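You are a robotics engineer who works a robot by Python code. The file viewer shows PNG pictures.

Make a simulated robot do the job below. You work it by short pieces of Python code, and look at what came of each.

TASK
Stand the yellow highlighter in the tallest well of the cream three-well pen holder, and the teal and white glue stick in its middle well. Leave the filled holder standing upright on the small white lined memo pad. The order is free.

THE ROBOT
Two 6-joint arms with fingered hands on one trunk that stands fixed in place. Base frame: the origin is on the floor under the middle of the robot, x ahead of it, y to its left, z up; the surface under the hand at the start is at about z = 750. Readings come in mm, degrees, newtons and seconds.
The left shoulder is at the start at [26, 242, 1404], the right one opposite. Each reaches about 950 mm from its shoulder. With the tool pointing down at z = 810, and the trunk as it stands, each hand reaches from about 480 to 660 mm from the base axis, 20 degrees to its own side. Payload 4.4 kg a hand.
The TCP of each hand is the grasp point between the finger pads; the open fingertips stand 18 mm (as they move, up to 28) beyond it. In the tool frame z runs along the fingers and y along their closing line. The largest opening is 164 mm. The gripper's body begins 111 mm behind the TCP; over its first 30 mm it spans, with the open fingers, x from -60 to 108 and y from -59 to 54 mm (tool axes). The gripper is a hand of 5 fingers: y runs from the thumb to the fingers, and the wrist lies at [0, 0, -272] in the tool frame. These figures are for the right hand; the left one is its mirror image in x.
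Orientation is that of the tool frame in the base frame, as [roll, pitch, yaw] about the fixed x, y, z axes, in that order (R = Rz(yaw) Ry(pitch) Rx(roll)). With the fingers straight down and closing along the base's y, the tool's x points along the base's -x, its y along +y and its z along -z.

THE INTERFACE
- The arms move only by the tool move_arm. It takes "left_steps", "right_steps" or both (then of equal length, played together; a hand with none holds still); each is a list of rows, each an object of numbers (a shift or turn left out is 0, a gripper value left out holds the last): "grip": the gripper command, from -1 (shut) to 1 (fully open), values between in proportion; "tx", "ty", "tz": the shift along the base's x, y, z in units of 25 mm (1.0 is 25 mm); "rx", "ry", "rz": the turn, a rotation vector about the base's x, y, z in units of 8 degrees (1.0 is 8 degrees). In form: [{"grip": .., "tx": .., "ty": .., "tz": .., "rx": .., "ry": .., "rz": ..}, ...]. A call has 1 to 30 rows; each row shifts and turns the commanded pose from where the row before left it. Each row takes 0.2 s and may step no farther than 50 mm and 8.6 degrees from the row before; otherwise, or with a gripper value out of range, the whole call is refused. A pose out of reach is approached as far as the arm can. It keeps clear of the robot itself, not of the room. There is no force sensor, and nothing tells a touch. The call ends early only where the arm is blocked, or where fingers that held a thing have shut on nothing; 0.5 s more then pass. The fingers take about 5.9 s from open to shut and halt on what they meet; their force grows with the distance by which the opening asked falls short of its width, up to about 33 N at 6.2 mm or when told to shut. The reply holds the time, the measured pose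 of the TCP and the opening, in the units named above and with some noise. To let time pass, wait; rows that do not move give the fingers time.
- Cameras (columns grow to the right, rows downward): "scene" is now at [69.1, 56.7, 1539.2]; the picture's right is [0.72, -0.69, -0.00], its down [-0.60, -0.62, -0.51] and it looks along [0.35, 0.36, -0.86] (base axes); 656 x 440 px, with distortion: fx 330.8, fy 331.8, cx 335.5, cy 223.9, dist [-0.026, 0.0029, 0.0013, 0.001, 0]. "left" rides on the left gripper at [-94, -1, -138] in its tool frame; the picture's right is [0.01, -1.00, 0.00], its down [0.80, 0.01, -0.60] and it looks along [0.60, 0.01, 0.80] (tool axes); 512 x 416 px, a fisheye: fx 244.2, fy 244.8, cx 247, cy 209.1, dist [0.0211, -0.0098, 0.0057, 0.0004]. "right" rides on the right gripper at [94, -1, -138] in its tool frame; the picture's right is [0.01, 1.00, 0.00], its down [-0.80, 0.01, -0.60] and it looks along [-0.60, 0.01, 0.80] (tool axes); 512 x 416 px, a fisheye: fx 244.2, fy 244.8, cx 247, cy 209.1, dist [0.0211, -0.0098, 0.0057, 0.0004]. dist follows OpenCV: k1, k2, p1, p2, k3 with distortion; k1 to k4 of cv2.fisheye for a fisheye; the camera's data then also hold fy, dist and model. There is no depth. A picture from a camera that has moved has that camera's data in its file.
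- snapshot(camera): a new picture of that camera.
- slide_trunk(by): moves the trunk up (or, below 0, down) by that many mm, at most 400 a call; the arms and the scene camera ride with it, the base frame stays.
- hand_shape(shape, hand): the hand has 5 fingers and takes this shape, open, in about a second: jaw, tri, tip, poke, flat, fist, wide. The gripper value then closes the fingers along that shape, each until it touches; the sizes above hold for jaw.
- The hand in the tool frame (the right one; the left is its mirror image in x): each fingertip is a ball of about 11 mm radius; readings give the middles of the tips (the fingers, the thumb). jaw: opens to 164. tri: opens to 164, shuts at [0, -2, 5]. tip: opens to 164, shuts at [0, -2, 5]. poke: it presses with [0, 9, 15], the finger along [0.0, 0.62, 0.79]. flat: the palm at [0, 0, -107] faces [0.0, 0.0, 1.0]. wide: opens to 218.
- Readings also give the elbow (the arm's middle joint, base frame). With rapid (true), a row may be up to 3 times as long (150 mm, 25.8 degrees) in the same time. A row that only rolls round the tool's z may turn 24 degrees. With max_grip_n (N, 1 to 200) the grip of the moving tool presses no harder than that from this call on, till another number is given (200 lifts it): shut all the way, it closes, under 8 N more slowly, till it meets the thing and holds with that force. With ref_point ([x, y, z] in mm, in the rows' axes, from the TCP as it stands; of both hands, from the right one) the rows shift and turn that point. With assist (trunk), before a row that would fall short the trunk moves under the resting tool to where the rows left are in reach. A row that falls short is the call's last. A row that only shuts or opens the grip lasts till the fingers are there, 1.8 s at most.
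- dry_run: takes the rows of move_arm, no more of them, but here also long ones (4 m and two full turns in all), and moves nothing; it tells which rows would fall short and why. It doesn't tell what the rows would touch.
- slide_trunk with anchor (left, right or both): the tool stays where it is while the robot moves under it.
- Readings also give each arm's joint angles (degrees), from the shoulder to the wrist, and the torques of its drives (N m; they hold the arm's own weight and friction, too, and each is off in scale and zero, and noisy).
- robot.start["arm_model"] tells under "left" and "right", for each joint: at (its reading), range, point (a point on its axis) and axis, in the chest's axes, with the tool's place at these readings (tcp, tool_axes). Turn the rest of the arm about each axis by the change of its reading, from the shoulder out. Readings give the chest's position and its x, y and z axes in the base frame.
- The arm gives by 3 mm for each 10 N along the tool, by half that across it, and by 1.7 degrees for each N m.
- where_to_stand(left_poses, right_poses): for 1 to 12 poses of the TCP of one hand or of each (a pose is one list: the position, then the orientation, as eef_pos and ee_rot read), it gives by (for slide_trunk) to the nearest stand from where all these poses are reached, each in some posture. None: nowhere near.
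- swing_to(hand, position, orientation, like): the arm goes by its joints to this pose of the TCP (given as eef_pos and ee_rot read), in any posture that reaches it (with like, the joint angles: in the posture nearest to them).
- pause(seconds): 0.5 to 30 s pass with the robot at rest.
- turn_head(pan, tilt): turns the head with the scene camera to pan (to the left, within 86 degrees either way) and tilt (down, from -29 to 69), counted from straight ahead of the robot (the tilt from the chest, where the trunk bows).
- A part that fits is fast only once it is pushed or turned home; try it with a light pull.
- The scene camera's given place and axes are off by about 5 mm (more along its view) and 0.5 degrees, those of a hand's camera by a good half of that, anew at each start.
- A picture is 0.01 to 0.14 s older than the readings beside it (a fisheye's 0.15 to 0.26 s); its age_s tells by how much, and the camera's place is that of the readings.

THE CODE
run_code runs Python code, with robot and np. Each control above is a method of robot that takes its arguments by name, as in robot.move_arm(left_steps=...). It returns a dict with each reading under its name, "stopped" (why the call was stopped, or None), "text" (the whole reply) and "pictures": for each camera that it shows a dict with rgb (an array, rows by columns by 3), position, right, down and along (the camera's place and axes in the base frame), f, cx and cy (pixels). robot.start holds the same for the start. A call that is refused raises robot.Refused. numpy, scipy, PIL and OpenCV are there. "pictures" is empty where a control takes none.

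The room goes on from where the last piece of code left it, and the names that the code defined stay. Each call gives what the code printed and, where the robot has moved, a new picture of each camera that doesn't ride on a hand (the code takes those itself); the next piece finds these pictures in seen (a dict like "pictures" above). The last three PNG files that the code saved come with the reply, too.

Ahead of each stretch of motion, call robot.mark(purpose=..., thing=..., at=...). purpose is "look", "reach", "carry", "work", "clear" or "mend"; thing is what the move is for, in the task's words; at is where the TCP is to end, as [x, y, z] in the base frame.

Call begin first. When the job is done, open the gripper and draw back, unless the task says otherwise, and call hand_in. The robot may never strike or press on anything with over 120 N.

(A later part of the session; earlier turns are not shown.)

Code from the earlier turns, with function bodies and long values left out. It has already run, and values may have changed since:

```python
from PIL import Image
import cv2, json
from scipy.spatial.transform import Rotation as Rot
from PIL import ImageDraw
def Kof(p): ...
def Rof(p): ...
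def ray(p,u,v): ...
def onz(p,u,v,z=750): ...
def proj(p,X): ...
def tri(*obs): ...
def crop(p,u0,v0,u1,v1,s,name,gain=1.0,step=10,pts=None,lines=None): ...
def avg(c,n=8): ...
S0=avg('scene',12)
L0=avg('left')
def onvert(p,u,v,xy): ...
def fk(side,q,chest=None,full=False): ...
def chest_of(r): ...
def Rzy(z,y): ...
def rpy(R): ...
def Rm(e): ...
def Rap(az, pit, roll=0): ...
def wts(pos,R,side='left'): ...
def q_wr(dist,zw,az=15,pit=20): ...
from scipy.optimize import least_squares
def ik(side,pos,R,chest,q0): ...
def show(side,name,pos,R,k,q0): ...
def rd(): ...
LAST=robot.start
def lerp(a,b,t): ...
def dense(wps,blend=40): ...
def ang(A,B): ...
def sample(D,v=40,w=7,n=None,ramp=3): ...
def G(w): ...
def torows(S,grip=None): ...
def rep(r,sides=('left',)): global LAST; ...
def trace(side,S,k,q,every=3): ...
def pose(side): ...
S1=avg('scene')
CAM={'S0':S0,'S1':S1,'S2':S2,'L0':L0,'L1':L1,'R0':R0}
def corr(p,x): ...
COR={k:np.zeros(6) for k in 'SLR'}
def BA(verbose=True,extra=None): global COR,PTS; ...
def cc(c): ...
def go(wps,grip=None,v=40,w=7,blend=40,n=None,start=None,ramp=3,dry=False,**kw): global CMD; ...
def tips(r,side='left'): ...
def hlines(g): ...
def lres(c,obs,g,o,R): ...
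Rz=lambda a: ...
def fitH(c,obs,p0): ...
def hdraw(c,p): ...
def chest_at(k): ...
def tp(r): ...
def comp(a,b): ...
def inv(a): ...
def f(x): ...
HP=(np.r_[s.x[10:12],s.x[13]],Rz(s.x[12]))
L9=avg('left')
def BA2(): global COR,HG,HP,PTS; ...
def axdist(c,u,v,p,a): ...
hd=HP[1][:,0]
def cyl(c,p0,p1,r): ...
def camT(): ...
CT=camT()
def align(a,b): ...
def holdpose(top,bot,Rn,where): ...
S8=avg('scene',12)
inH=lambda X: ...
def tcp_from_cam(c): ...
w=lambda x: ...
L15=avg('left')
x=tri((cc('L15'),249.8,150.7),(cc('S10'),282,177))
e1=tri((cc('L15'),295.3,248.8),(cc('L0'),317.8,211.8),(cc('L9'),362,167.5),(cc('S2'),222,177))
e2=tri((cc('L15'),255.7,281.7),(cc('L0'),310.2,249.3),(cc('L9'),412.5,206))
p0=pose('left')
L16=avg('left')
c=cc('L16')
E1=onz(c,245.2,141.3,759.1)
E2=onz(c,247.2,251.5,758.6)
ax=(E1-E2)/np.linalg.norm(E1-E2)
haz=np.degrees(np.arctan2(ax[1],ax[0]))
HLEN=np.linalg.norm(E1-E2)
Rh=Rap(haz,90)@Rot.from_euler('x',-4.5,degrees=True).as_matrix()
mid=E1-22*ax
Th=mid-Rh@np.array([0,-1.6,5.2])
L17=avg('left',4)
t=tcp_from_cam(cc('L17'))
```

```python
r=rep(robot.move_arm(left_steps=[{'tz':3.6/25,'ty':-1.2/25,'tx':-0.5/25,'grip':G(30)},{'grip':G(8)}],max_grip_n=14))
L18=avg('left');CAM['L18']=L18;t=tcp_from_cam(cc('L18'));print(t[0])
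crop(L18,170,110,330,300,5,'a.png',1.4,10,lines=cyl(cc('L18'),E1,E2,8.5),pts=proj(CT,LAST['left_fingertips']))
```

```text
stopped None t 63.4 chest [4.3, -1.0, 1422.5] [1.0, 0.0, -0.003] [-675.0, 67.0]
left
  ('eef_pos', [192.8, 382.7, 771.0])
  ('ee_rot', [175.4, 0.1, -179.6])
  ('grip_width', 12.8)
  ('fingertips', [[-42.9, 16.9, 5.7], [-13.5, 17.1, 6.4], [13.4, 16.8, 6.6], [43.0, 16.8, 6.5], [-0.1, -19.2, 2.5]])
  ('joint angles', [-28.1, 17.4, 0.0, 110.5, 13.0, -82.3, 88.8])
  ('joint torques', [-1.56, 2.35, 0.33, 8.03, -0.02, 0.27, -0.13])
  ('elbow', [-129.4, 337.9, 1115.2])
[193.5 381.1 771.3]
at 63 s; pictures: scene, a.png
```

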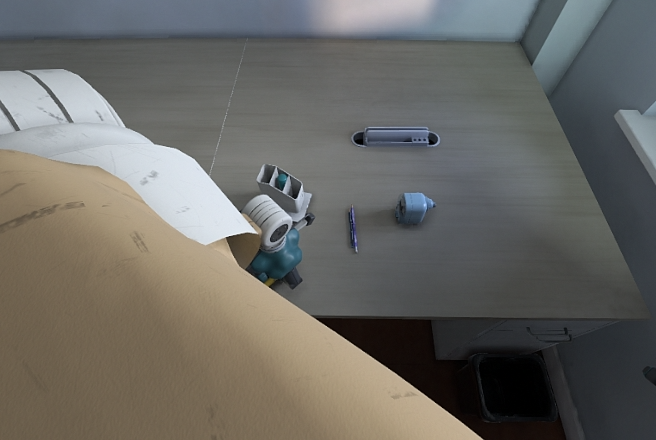

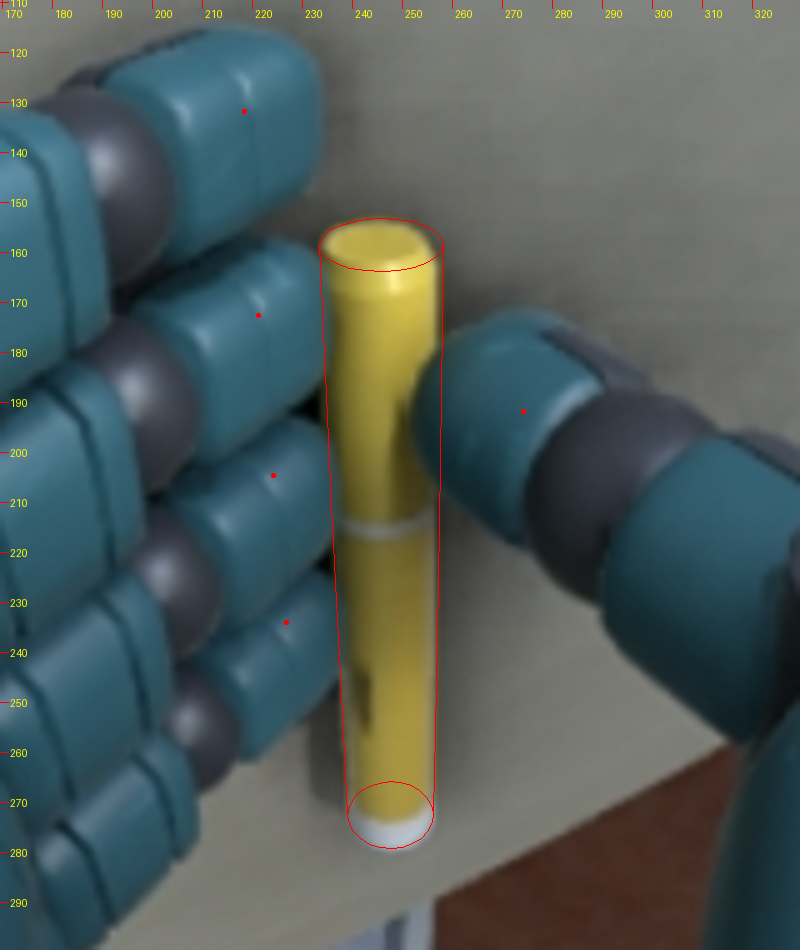

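```python
TALL=HP[0]+hd*18.3
robot.mark(purpose='carry',thing='yellow highlighter',at=[310,572,937])
p0=pose('left')
go([(p0[0]+[0,0,65],p0[1])],v=20)
L19=avg('left');CAM['L19']=L19
crop(L19,170,110,330,300,5,'a.png',1.4,10,lines=cyl(cc('L18'),E1,E2,8.5),pts=proj(CT,LAST['left_fingertips']))
t=tcp_from_cam(cc('L18'))
ht=t[1].T@(onz(cc('L18'),244.2,158.5,759.1)-t[0]);hb=t[1].T@(onz(cc('L18'),247.8,273,758.6)-t[0]);print(ht,hb,np.linalg.norm(ht-hb))
Hov=holdpose(ht,hb,Rap(15,0),[*TALL[:2],893]);print(Hov[0],rpy(Hov[1]))
ch=chest_of(LAST);p1=pose('left')
qa=show('left','a',*p1,ch,LAST['left_joint angles'])
Mid=(np.array([305,440,1000.]),Rz(-3)@Hov[1])
qb=show('left','b',*Mid,ch,[-40,30,0,100,30,35,100]);qc=show('left','c',*Hov,ch,qb)
D=[fk('left',qa+(qb-qa)*s,ch) for s in np.linspace(0,1,41)]
D=D[:-4]+dense([D[-4],Mid,Hov],30)
HAND=np.array([hb,(hb+ht)/2,[55,17,15],[55,70,-20],[55,70,-80],[62,0,-110],[0,-60,-20],[-55,70,-20],[-55,17,15]])
def clear(p):
    X=np.array([inH(p[0]+p[1]@h) for h in HAND]);lo=np.array([0,-31.7,0]);hi=np.array([106,31.7,119])
    return np.linalg.norm(np.maximum(0,np.maximum(lo-X,X-hi)),axis=1).min().round(),(X[:,2].min()+9).round()
S=sample(D,v=30,w=6.5);print(len(S),[clear(p) for p in S])
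trace('left',S,ch,qa,1)
print(robot.dry_run(left_steps=torows(S))['text'])
```

```text
stopped None t 65.1 chest [3.5, 0.7, 1422.3] [1.0, 0.0, -0.0032] [-675.0, 67.0]
left
  ('eef_pos', [193.8, 381.3, 834.2])
  ('ee_rot', [175.3, 0.1, -179.6])
  ('grip_width', 9.7)
  ('fingertips', [[-43.0, 16.0, 6.1], [-13.7, 16.3, 6.2], [13.7, 15.6, 6.4], [42.3, 15.9, 5.3], [0.3, -18.3, 3.6]])
  ('joint angles', [-29.4, 22.5, 0.0, 121.7, 17.2, -91.2, 93.7])
  ('joint torques', [-1.61, 2.94, 0.7, 9.86, -0.01, 0.05, -0.01])
  ('elbow', [-136.8, 367.2, 1126.6])
aim [192.8 382.7 836. ] [ 175.4    0.1 -179.6]
[-21.    1.4  12.3] [101.8   0.2  12.6] 122.84050682336617
[310.8 570.1 994.8] [99.64322414226638, 89.43358642437722, 114.64322414226638]
a  [-28.1  22.7   0.  120.2  17.6 -91.5  93.5] err 0.0 elbow [-133.6  365.9 1126.4] wrist [ 193.5  359.1 1105.2]
b  [-45.7  19.7   0.  106.5  28.8  27.8  83.3] err 0.0 elbow [-231.5  330.4 1177.8] wrist [  39.   383.5 1000.4]
c  [-40.9  36.8   0.   93.7  46.3  35.8  84.6] err 0.0 elbow [-194.1  430.2 1204.9] wrist [ 48.1 499.8 995.3]
22 [(np.float64(99.0), np.float64(70.0)), (np.float64(95.0), np.float64(65.0)), (np.float64(86.0), np.float64(53.0)), (np.float64(73.0), np.float64(38.0)), (np.float64(62.0), np.float64(27.0)), (np.float64(53.0), np.float64(20.0)), (np.float64(46.0), np.float64(16.0)), (np.float64(42.0), np.float64(17.0)), (np.float64(43.0), np.float64(21.0)), (np.float64(50.0), np.float64(28.0)), (np.float64(63.0), np.float64(39.0)), (np.float64(62.0), np.float64(52.0)), (np.float64(55.0), np.float64(69.0)), (np.float64(52.0), np.float64(88.0)), (np.float64(54.0), np.float64(109.0)), (np.float64(56.0), np.float64(132.0)), (np.float64(41.0), np.float64(146.0)), (np.float64(27.0), np.float64(146.0)), (np.float64(17.0), np.float64(145.0)),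 (np.float64(16.0), np.float64(144.0)), (np.float64(15.0), np.float64(143.0)), (np.float64(15.0), np.float64(143.0))]
 0 [193.8 381.3 834.2]  [-28.1  22.7   0.  120.2  17.6 -91.5  93.5] err 0.0 elbow [-133.6  365.9 1126.4] wrist [ 193.5  359.1 1105.2]
 1 [200.8 380.  831.3]  [-28.5  22.6   0.  119.9  17.8 -88.8  93.3] err 0.0 elbow [-136.   365.2 1127.2] wrist [ 190.8  359.9 1102.3]
 2 [214.6 377.6 826.6]  [-29.3  22.5   0.  119.3  18.3 -83.3  92.8] err 0.0 elbow [-140.9  363.7 1129. ] wrist [ 185.3  361.5 1096.5]
 3 [234.8 374.6 822.4]  [-30.5  22.3   0.  118.4  19.1 -75.1  92.1] err 0.0 elbow [-148.1  361.6 1131.7] wrist [ 176.7  363.9 1087.8]
 4 [254.1 372.5 821.6]  [-31.7  22.1   0.  117.4  19.9 -66.9  91.4] err 0.0 elbow [-155.3  359.3 1134.5] wrist [ 167.8  366.1 1079.4]
 5 [272.1 371.5 824. ]  [-32.9  21.8   0.  116.5  20.7 -58.6  90.7] err 0.0 elbow [-162.3  357.  1137.5] wrist [ 158.5  368.3 1071.1]
 6 [288.4 371.9 829.8]  [-34.2  21.6   0.  115.5  21.4 -50.4  90. ] err 0.0 elbow [-169.4  354.7 1140.7] wrist [ 148.7  370.3 1063.1]
 7 [302.8 373.8 838.5]  [-35.4  21.4   0.  114.6  22.2 -42.2  89.3] err 0.0 elbow [-176.3  352.4 1144. ] wrist [ 138.7  372.2 1055.3]
 8 [314.8 377.1 850. ]  [-36.6  21.2   0.  113.6  23.  -34.   88.6] err 0.0 elbow [-183.1  350.  1147.5] wrist [ 128.2  374.  1047.8]
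 9 [324.3 381.9 864. ]  [-37.8  21.    0.  112.7  23.8 -25.8  87.9] err 0.0 elbow [-189.8  347.5 1151. ] wrist [ 117.5  375.7 1040.5]
10 [330.8 388.1 880.3]  [-39.   20.8   0.  111.7  24.5 -17.7  87.2] err 0.0 elbow [-196.4  345.  1154.7] wrist [ 106.5  377.3 1033.6]
11 [334.2 395.5 898.5]  [-40.2  20.6   0.  110.8  25.3  -9.6  86.5] err 0.0 elbow [-202.9  342.5 1158.6] wrist [  95.1  378.7 1027. ]
12 [334.3 404.  918.4]  [-41.4  20.4   0.  109.9  26.   -1.5  85.9] err 0.0 elbow [-209.3  339.9 1162.5] wrist [  83.5  380.  1020.6]
13 [331.  413.4 939.5]  [-42.5  20.2   0.  109.   26.8   6.6  85.1] err 0.0 elbow [-215.5  337.4 1166.5] wrist [  71.7  381.2 1014.7]
14 [324.2 423.2 961.7]  [-43.7  20.    0.  108.   27.6  14.6  84.4] err 0.0 elbow [-221.7  334.8 1170.7] wrist [  59.6  382.2 1009.1]
15 [313.4 433.3 984.5]  [-45.   19.8   0.  107.2  28.3  22.5  83.7] err 0.0 elbow [-228.   332.  1175.1] wrist [  46.9  382.9 1003.9]
16 [306.3 455.1 998.4]  [-45.1  22.2   0.  105.4  32.3  28.4  82.1] err 0.0 elbow [-228.   345.5 1180.7] wrist [  40.5  397.4 1000.1]
17 [307.  483.9 998.3]  [-44.2  26.4   0.  102.9  37.6  30.6  81.2] err 0.0 elbow [-221.2  370.4 1187. ] wrist [ 42.  422.7 998.7]
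18 [308.3 512.6 997.1]  [-43.2  30.2   0.  100.2  41.6  32.4  81.4] err 0.0 elbow [-213.   393.  1193.3] wrist [ 44.  448.4 997.6]
19 [309.5 541.4 996. ]  [-42.1  33.7   0.   97.1  44.4  34.2  82.6] err 0.0 elbow [-203.9  412.9 1199.4] wrist [ 46.1 474.1 996.4]
20 [310.4 560.6 995.2]  [-41.3  35.8   0.   94.8  45.8  35.2  83.9] err 0.0 elbow [-197.4  424.7 1203.2] wrist [ 47.4 491.3 995.7]
21 [310.8 570.1 994.8]  [-40.9  36.8   0.   93.7  46.3  35.8  84.6] err 0.0 elbow [-194.1  430.2 1204.9] wrist [ 48.1 499.8 995.3]
every row is in reach
left fingertips at the last pose, as now bent (base frame): [[312.0, 588.0, 1039.0], [312.0, 588.0, 1010.0], [312.0, 588.0, 982.0], [312.0, 589.0, 953.0], [317.0, 554.0, 996.0]]
at 65 s; pictures: scene, a.png
```

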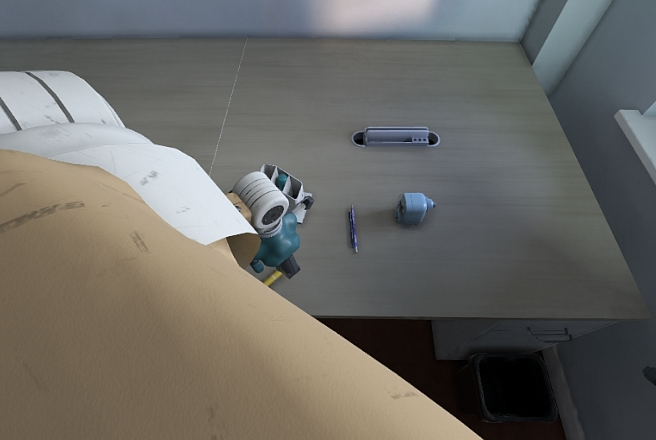

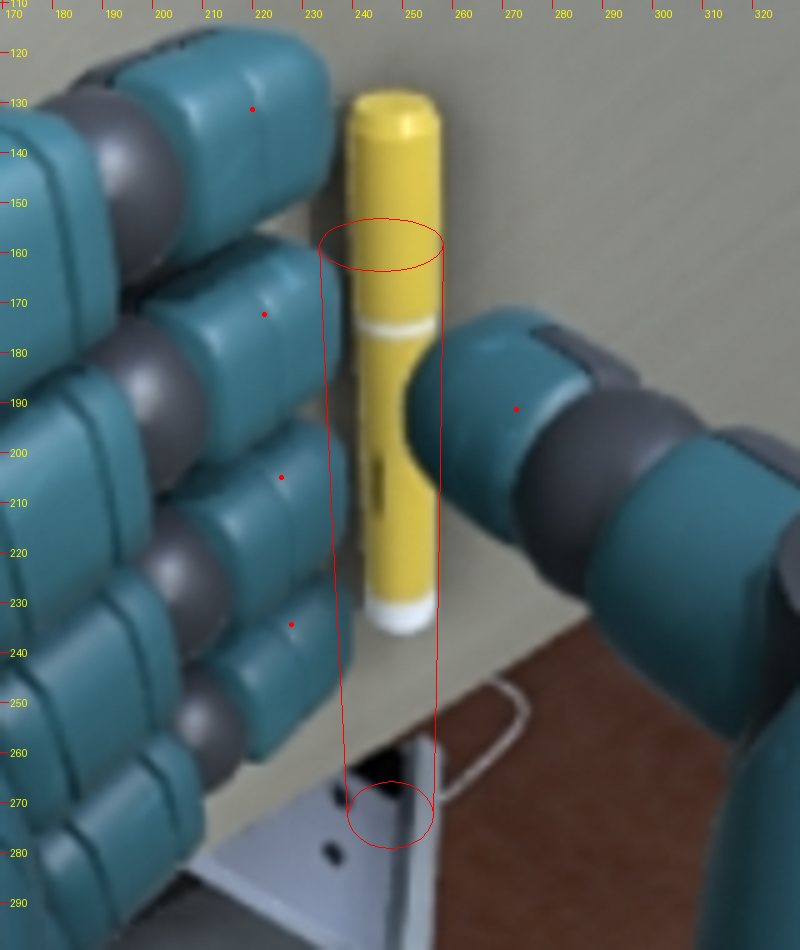

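```python
c=cc('L19');t=tcp_from_cam(c)
print(tri((cc('L18'),244.2,158.5),(c,248,130.5)),tri((cc('L18'),247.8,273),(c,249.5,231.3)))
E1=onz(c,248,130.5,759.1);E2=onz(c,249.5,231.3,758.6);ax=(E1-E2)/np.linalg.norm(E1-E2);haz=np.degrees(np.arctan2(ax[1],ax[0]));print(E1,E2,haz,t[0])
Rh=Rap(haz,90);Th=E1-24*ax;Th[2]=768.0
robot.mark(purpose='mend',thing='yellow highlighter',at=Th.tolist())
t0=((t[0]+pose('left')[0])/2,t[1])
go([(Th+[0,0,22],Rh),(Th,Rh)],start=t0,v=11,grip=34,blend=10)
L20=avg('left',4);CAM['L20']=L20;t=tcp_from_cam(cc('L20'));print(t[0])
crop(L20,170,110,330,300,5,'a.png',1.4,10,lines=cyl(cc('L20'),E1,E2,8.5),pts=proj(CT,LAST['left_fingertips']))
```

```text
(array([212.4, 385.6, 754.2]), [1.6, 1.6]) (array([ 91.5, 383.5, 758.5]), [1.9, 1.9])
[214.2 386.8 759.1] [ 91.6 385.3 758.6] 0.6831910708423953 [194.2 382.1 834.5]
stopped None t 67.1 chest [3.3, 0.6, 1422.4] [1.0, 0.0, -0.0031] [-675.0, 67.0]
left
  ('eef_pos', [189.4, 385.1, 770.4])
  ('ee_rot', [179.8, 0.0, -179.6])
  ('grip_width', 35.2)
  ('fingertips', [[-42.9, 28.0, 6.7], [-14.4, 27.6, 6.4], [14.3, 28.3, 5.9], [42.5, 27.8, 5.4], [-0.6, -31.1, 3.3]])
  ('joint angles', [-28.2, 22.4, 0.0, 109.0, 22.0, -80.5, 89.2])
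  ('joint torques', [-2.21, 3.19, 0.37, 8.54, 0.09, 0.18, -0.01])
  ('elbow', [-132.7, 365.9, 1126.5])
aim [190.2 386.5 768. ] [-180.     0.  -179.3]
[189.8 386.1 770.6]
at 67 s; pictures: scene, a.png
```

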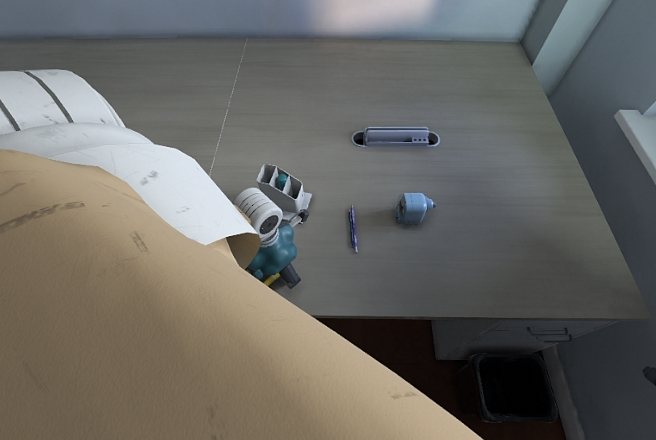

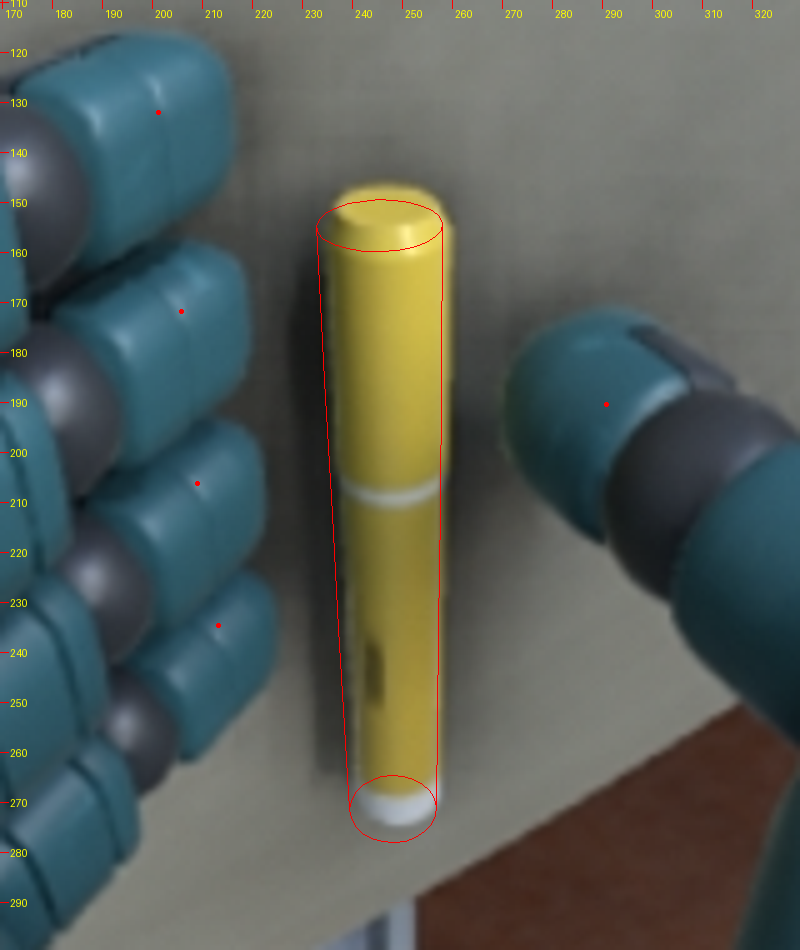

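```python
from scipy.ndimage import map_coordinates,gaussian_filter1d
def vedge(p,u,v0,fn,sgn,hw=5):
    vs=np.arange(v0-hw,v0+hw,.1);a=fn(p['rgb']);pr=np.mean([map_coordinates(a,[vs,vs*0+u+d],order=3) for d in (-1.5,0,1.5)],0)
    gdt=sgn*gaussian_filter1d(pr,6,order=1);return vs[np.argmax(gdt)]
yel=lambda a:a[...,0];blu=lambda a:a[...,2]
def ring(p,u,v0):
    vs=np.arange(v0-5,v0+5,.1);pr=np.mean([map_coordinates(p['rgb'][...,2],[vs,vs*0+u+d],order=3) for d in (-1.5,0,1.5)],0);return vs[np.argmax(gaussian_filter1d(pr,6))]
for n,u0,v0,vr,u1,v1 in (('L16',245,137.5,193.5,247,257),('L17',247,154,216,249,279.5),('L18',244,154,216,248,279.5),('L19',248,127.5,176,249.5,236),('L20',247,146.5,209.5,249,274.5)):
    p=CAM[n];a=vedge(p,u0,v0,yel,1,3);b=vedge(p,u1,v1,blu,-1,3);m=ring(p,(u0+u1)/2,vr)
    def xs(z): return onz(CT,u0,a,z+7)[0],onz(CT,u1,b,z-7.5)[0],onz(CT,u0,m,z-8.3)[0]
    zz=np.arange(-10,100,.1);Ls=np.array([xs(z)[1]-xs(z)[0] for z in (-10,100)]);z=np.interp(122.5,Ls,[-10,100])
    print(n,np.round([a,m,b],1),'z tool %.1f'%z,np.array(xs(z)),'tcp z',tcp_from_cam(cc(n))[0][2].round(1))
```

```text
L16 [137.8 193.7 256.7] z tool 39.5 [-23.5  99.   20.2] tcp z 798.0
L17 [154.3 216.  279.1] z tool 12.0 [-21.1 101.4  22.1] tcp z 772.6
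L18 [153.9 215.9 279.4] z tool 11.1 [-21.9 100.6  21.3] tcp z 771.3
L19 [127.9 175.8 236.1] z tool 74.0 [-20.7 101.8  22.3] tcp z 834.5
L20 [146.8 209.3 274.5] z tool 13.9 [-26.1  96.4  17.2] tcp z 770.6
at 67 s; pictures: none, as the robot has not moved
```

```python
L20=avg('left',24);CAM['L20']=L20;print(tcp_from_cam(cc('L20'))[0])
crop(L20,0,0,512,416,2,'a.png',1.4,50)
crop(L17,0,0,512,416,2,'b.png',1.4,50)
S11=avg('scene',12);crop(S11,235,225,325,310,10,'c.png',1.8,10,pts=proj(corr(S11,COR['S']),tips(LAST)))
```

```text
[189.8 386.1 770.6]
at 67 s; pictures: a.png, b.png, c.png
```

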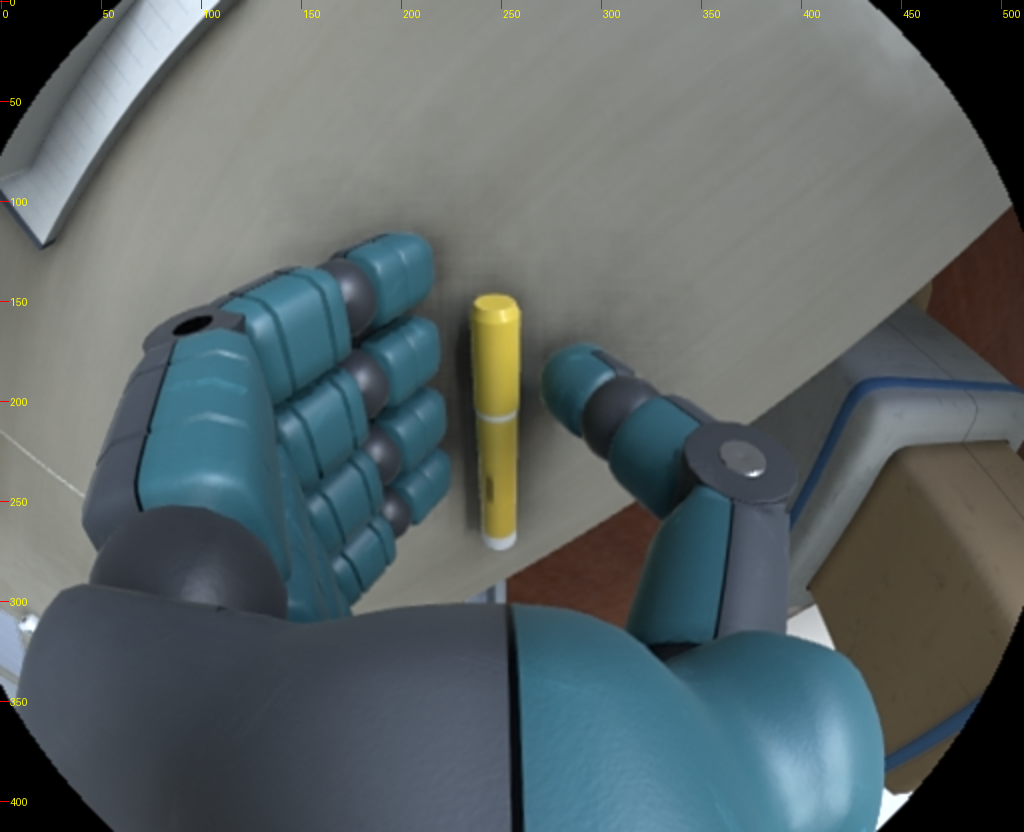

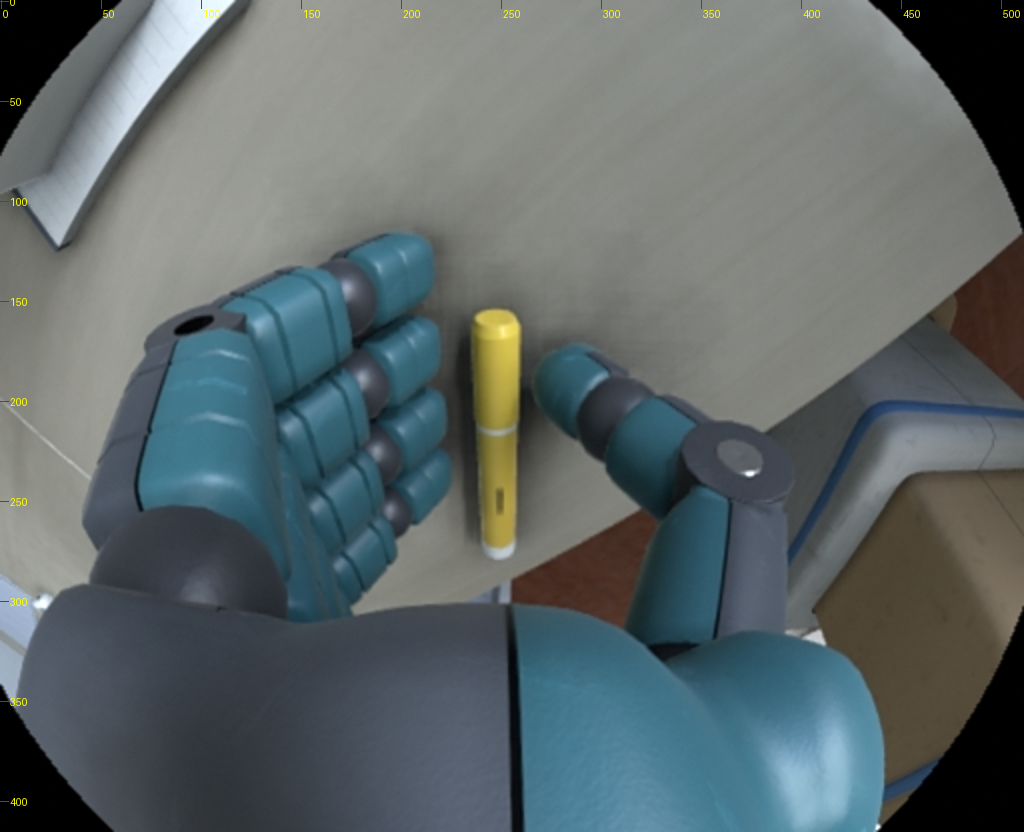

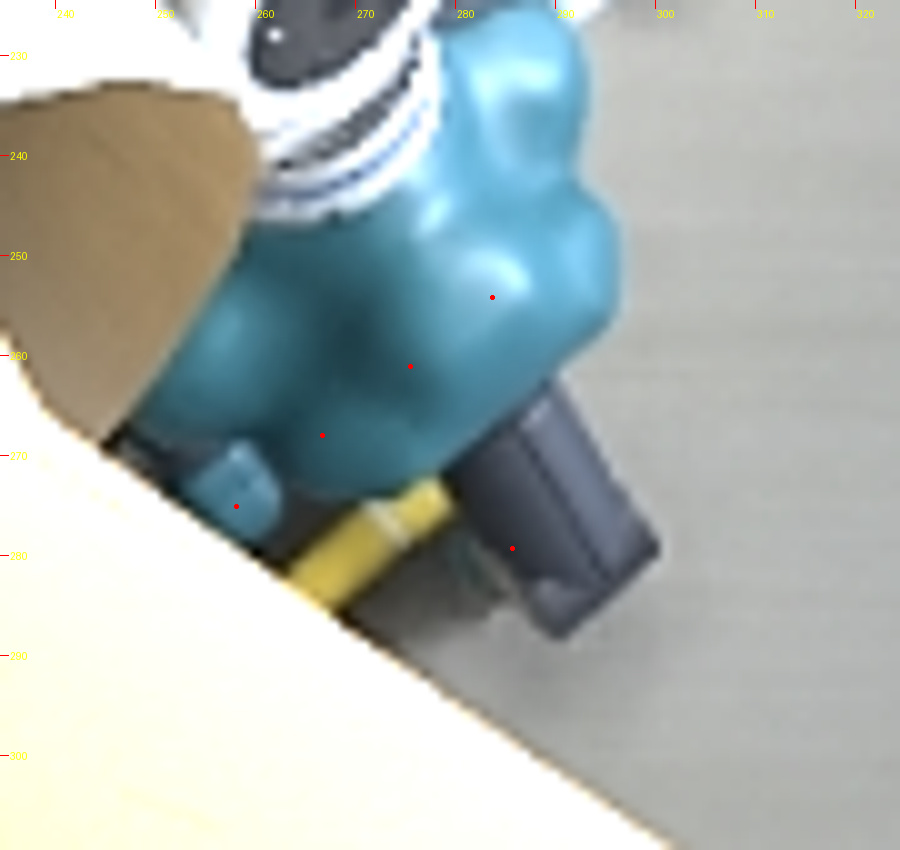

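```python
from scipy.ndimage import gaussian_filter
def hp_(p,s=1.0):
    a=np.log(p['rgb'][...,1]+5);a=gaussian_filter(a,s)-gaussian_filter(a,3.5*s);return np.tanh(a/0.03)
M=Image.new('L',(512,416));d=ImageDraw.Draw(M)
d.polygon([(130,12),(400,12),(470,100),(440,150),(380,195),(330,150),(270,125),(230,95),(170,95),(60,135),(15,150),(15,110),(60,50)],fill=1)
d.polygon([(275,240),(300,240),(300,262),(262,283)],fill=1);d.polygon([(205,282),(232,268),(236,290),(200,292)],fill=1)
vv,uu=np.nonzero(np.array(M));sel=(vv+uu)%2==0;vv=vv[sel];uu=uu[sel]
c0=cc('L20');n=cv2.fisheye.undistortPoints(np.c_[uu,vv].astype(float)[:,None],Kof(c0),np.array(c0['dist'],float))[:,0]
dd=np.c_[n,np.ones(len(n))]@Rof(c0);X=c0['position']+dd*((750.5-c0['position'][2])/dd[:,2])[:,None]
Xp=c0['position']+dd*((759.3-c0['position'][2])/dd[:,2])[:,None]
from matplotlib.path import Path as MP
```

```text
Traceback (most recent call last):
  File "code46", line 12, in <module>
    from matplotlib.path import Path as MP
ModuleNotFoundError: No module named 'matplotlib'
at 67 s; pictures: none, as the robot has not moved
```

```python
poly=np.array([PTS[k][:2] for k in ('padA','padB','padC','padD')],np.float32)
ins=np.array([cv2.pointPolygonTest(poly,(float(x[0]),float(x[1])),True)>-2 for x in Xp]);X[ins]=Xp[ins]
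for nme in ('L16','L17','L18','L19'):
    x=np.zeros(6)
    for sg in (2.5,1.0):
        I0=hp_(L20,sg)[vv,uu];I=hp_(CAM[nme],sg)
        def f(x):
            uv=proj(corr(cc(nme),x),X);return map_coordinates(I,[uv[:,1],uv[:,0]],order=1,mode='nearest')-I0
        s=least_squares(f,x,loss='soft_l1',f_scale=.15,diff_step=None,x_scale=[1,1,1,.2,.2,.2]);x=s.x
    t1=tcp_from_cam(corr(cc(nme),x));print(nme,x,'tcp',t1[0],np.array(rpy(t1[1])),'read',tcp_from_cam(cc(nme))[0],'corr',np.corrcoef(s.fun+I0,I0)[0,1].round(2))
print('L20',tcp_from_cam(c0)[0],rpy(tcp_from_cam(c0)[1]))
```

```text
L16 [ 1.7 -2.4  1.   0.1  0.  -0.1] tcp [192.5 377.  795.7] [ 175.5    0.  -179.8] read [191.4 378.4 798. ] corr 0.91
L17 [ 0.8 -2.6  1.8 -0.1  0.1  0.1] tcp [194.7 380.6 769.5] [ 176.     0.2 -179.7] read [193.6 380.8 772.6] corr 0.92
L18 [-0.4 -1.5  1.6 -0.1  0.  -0. ] tcp [194.1 381.8 769. ] [ 175.5    0.2 -179.6] read [193.5 381.1 771.3] corr 0.92
L19 [ 1.9 -0.5  2.3 -0.7  0.2  0.1] tcp [194.9 381.  831.1] [ 175.2    0.8 -179.6] read [194.2 382.1 834.5] corr 0.76
L20 [189.8 386.1 770.6] [179.94610370194718, -0.018403901467737467, -179.62468197322036]
at 67 s; pictures: none, as the robot has not moved
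```

```python
crop(L19,130,105,320,300,6,'a.png',1.7,10,pts=proj(CT,[[-43,16,6.5],[-14.3,16,6.5],[14.3,16,6.5],[43,16,6.5],[0,-18.3,3]]))
crop(L0,20,110,180,320,5,'b.png',1.4,10,pts=proj(CT,[[-43,93,6.5],[-14.3,93,6.5],[14.3,93,6.5],[43,93,6.5]]))
a=crop(S0,250,40,350,140,6,None,1.6,10);b=crop(S0,490,90,656,215,5,None,2.0,10);c_=crop(S1,320,20,420,110,6,None,1.6,10)
im=Image.new('RGB',(1430,1170));im.paste(a,(0,0));im.paste(b,(600,0));im.paste(c_,(0,620));im.paste(crop(S8,240,110,310,180,8,None,1.6,10),(620,620));im.save('c.png')
```

```text
at 67 s; pictures: a.png, b.png, c.png
```

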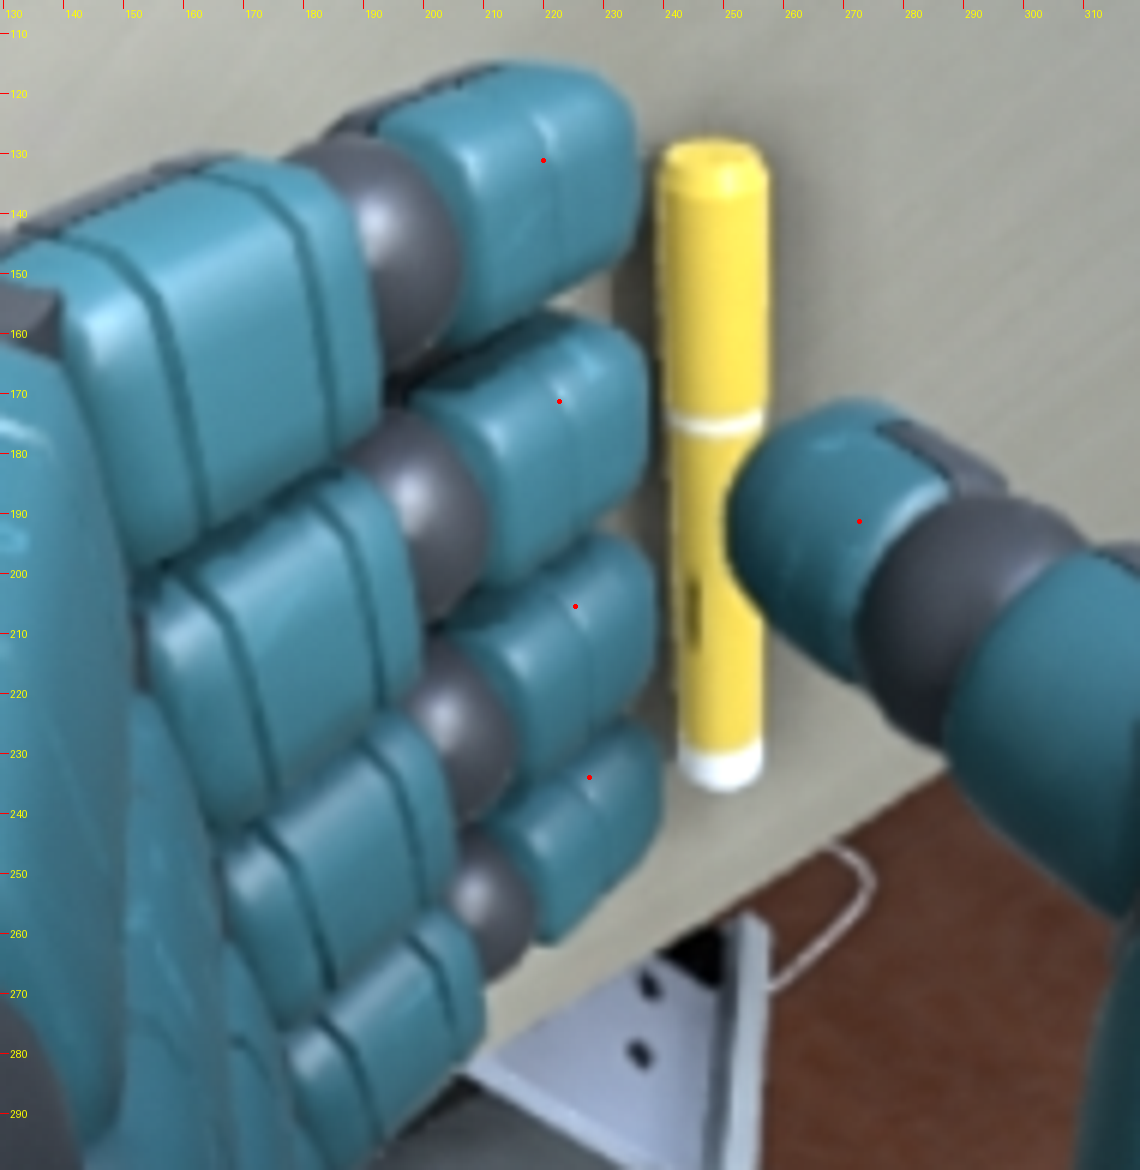

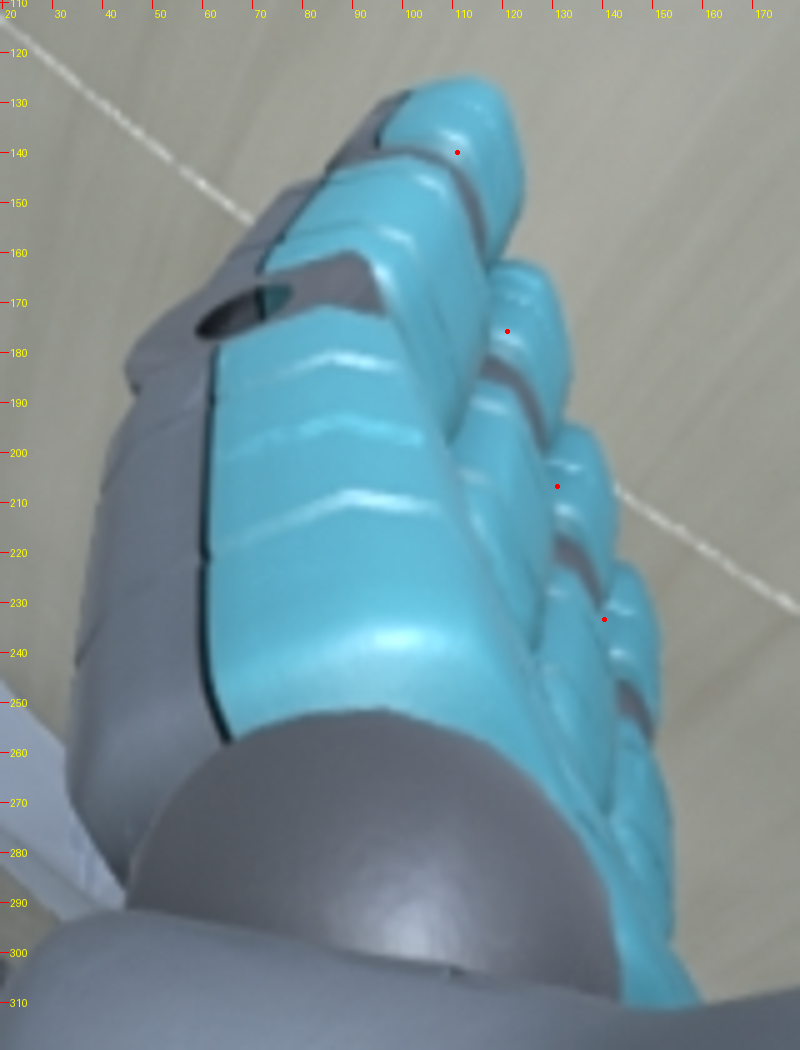

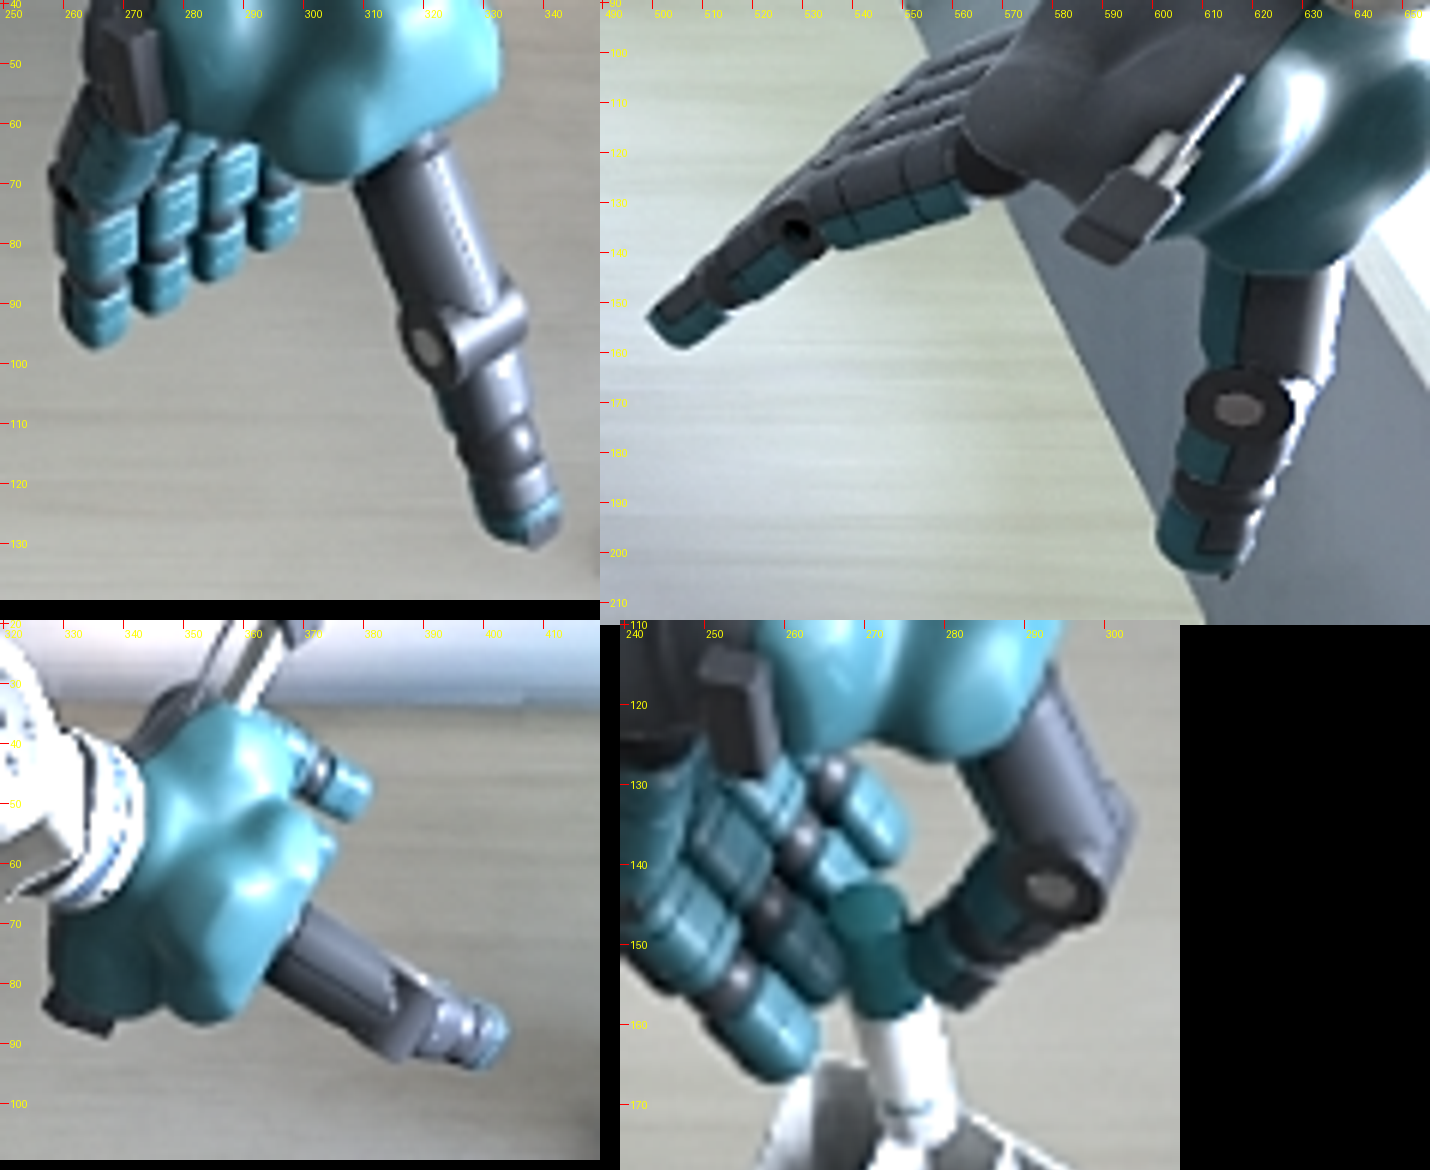

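```python
t=pose('left');R2=t[1]@Rot.from_euler('x',-2.5,degrees=True).as_matrix()
rows=torows([t,(t[0]+[1,0.5,1.0],R2)],0)+[{'grip':-1}]
r=rep(robot.move_arm(left_steps=rows,max_grip_n=5))
L21=avg('left');CAM['L21']=L21
crop(L21,170,110,330,300,5,'a.png',1.4,10,pts=proj(CT,LAST['left_fingertips']))
```

```text
stopped None t 67.9 chest [3.3, 0.3, 1422.3] [1.0, 0.0, -0.0031] [-675.0, 67.0]
left
  ('eef_pos', [190.2, 386.2, 771.6])
  ('ee_rot', [178.1, 0.1, -179.3])
  ('grip_width', 23.8)
  ('fingertips', [[-42.5, 21.2, 5.9], [-14.7, 21.1, 5.9], [13.5, 20.5, 6.3], [42.6, 21.4, 5.3], [-0.1, -25.9, 3.3]])
  ('joint angles', [-28.2, 20.8, 0.0, 109.7, 18.6, -81.3, 89.7])
  ('joint torques', [-2.18, 2.89, 0.47, 8.68, -0.32, -0.01, -0.02])
  ('elbow', [-132.0, 359.0, 1121.2])
at 68 s; pictures: scene, a.png
```

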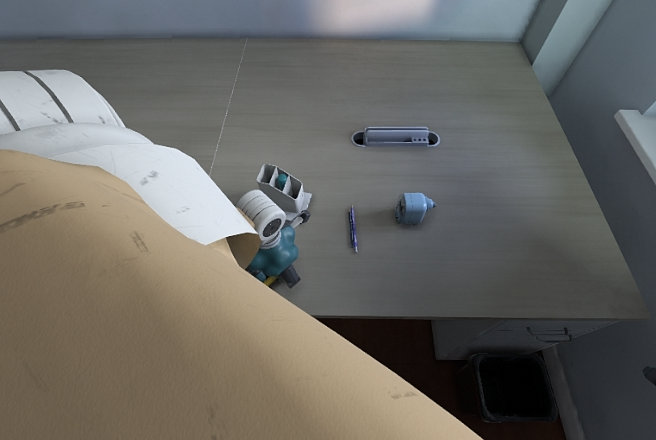

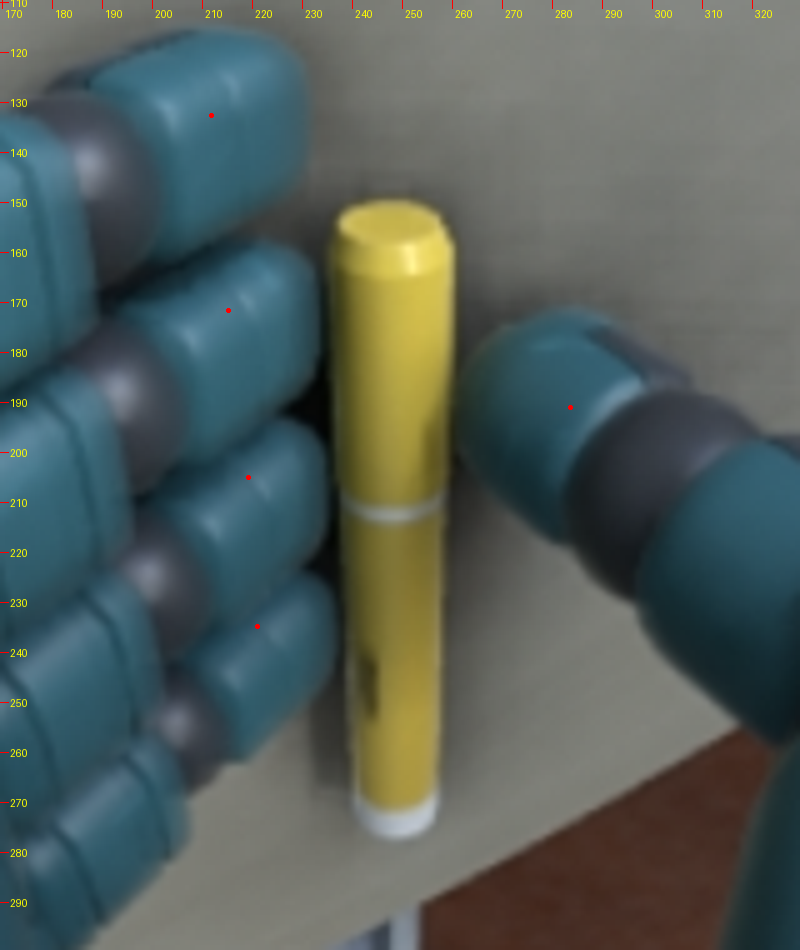

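```python
r=rep(robot.pause(seconds=0.8))
L22=avg('left');CAM['L22']=L22
crop(L22,170,110,330,300,5,'a.png',1.4,10,pts=proj(CT,LAST['left_fingertips']))
```

```text
stopped None t 69.1 chest [3.3, 0.5, 1422.3] [1.0, 0.0, -0.0031] [-675.0, 67.0]
left
  ('eef_pos', [189.6, 387.1, 771.0])
  ('ee_rot', [177.8, 0.1, -179.3])
  ('grip_width', 12.4)
  ('fingertips', [[-42.8, 13.2, 7.2], [-13.8, 13.4, 7.1], [14.1, 12.5, 7.5], [43.0, 13.4, 7.1], [0.0, -24.0, 3.6]])
  ('joint angles', [-28.3, 20.8, 0.0, 109.7, 18.5, -81.3, 89.8])
  ('joint torques', [-2.32, 2.49, 0.16, 8.29, 0.09, -0.05, -0.04])
  ('elbow', [-132.0, 359.0, 1121.2])
at 69 s; pictures: scene, a.png
```

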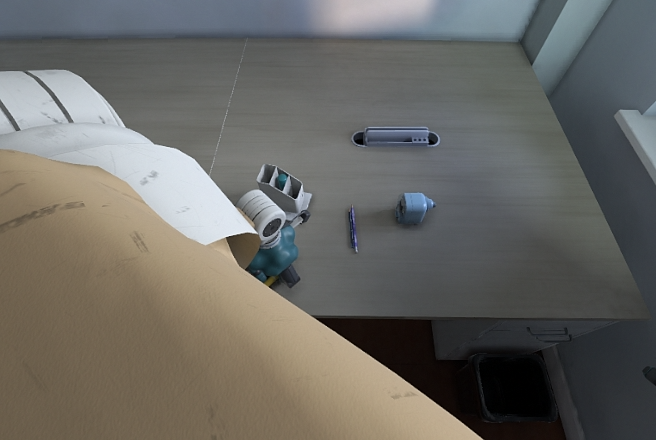

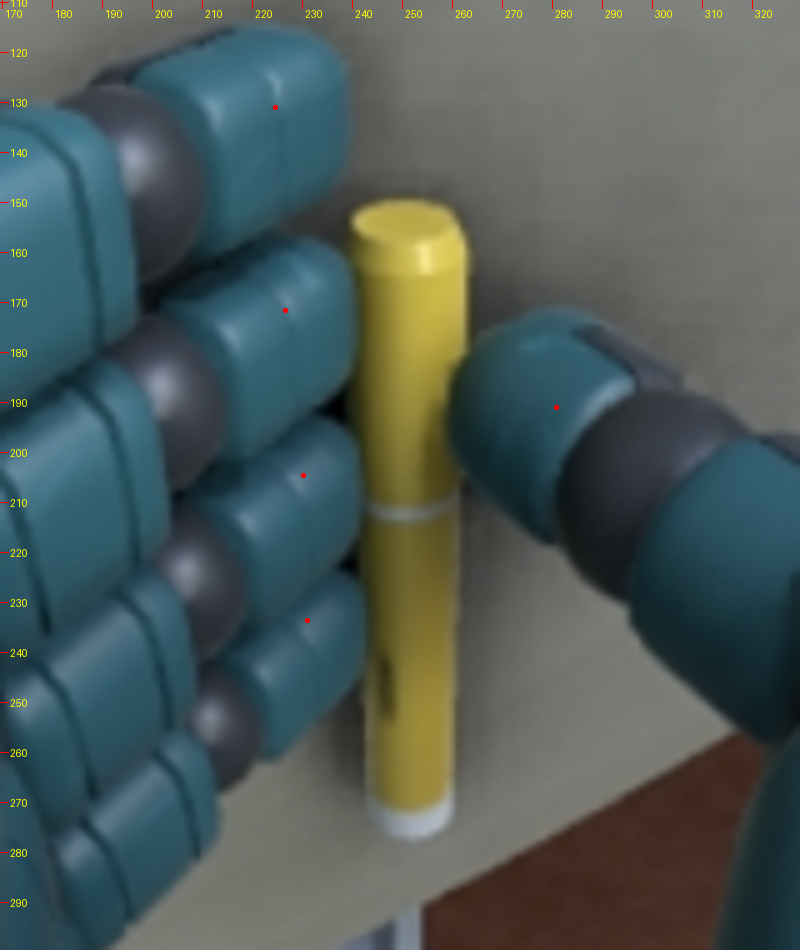

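```python
r=rep(robot.move_arm(left_steps=[{'tz':d/25,'grip':-1} for d in (1,2,3,3,2)]))
L23=avg('left');CAM['L23']=L23
crop(L23,170,110,330,300,5,'a.png',1.4,10,pts=proj(CT,LAST['left_fingertips']))
```

```text
stopped None t 70.5 chest [3.4, 0.8, 1422.3] [1.0, 0.0, -0.0032] [-675.0, 67.0]
left
  ('eef_pos', [192.1, 387.0, 780.0])
  ('ee_rot', [177.8, -0.1, -179.2])
  ('grip_width', 8.5)
  ('fingertips', [[-43.3, 10.4, 5.7], [-14.1, 11.4, 6.0], [13.9, 10.0, 5.6], [42.6, 10.5, 6.0], [-0.2, -21.6, 3.0]])
  ('joint angles', [-28.5, 21.5, 0.0, 111.5, 19.0, -82.7, 90.6])
  ('joint torques', [-0.86, 3.32, 0.46, 9.79, -0.09, 0.06, -0.12])
  ('elbow', [-128.9, 362.8, 1124.2])
at 71 s; pictures: scene, a.png
```

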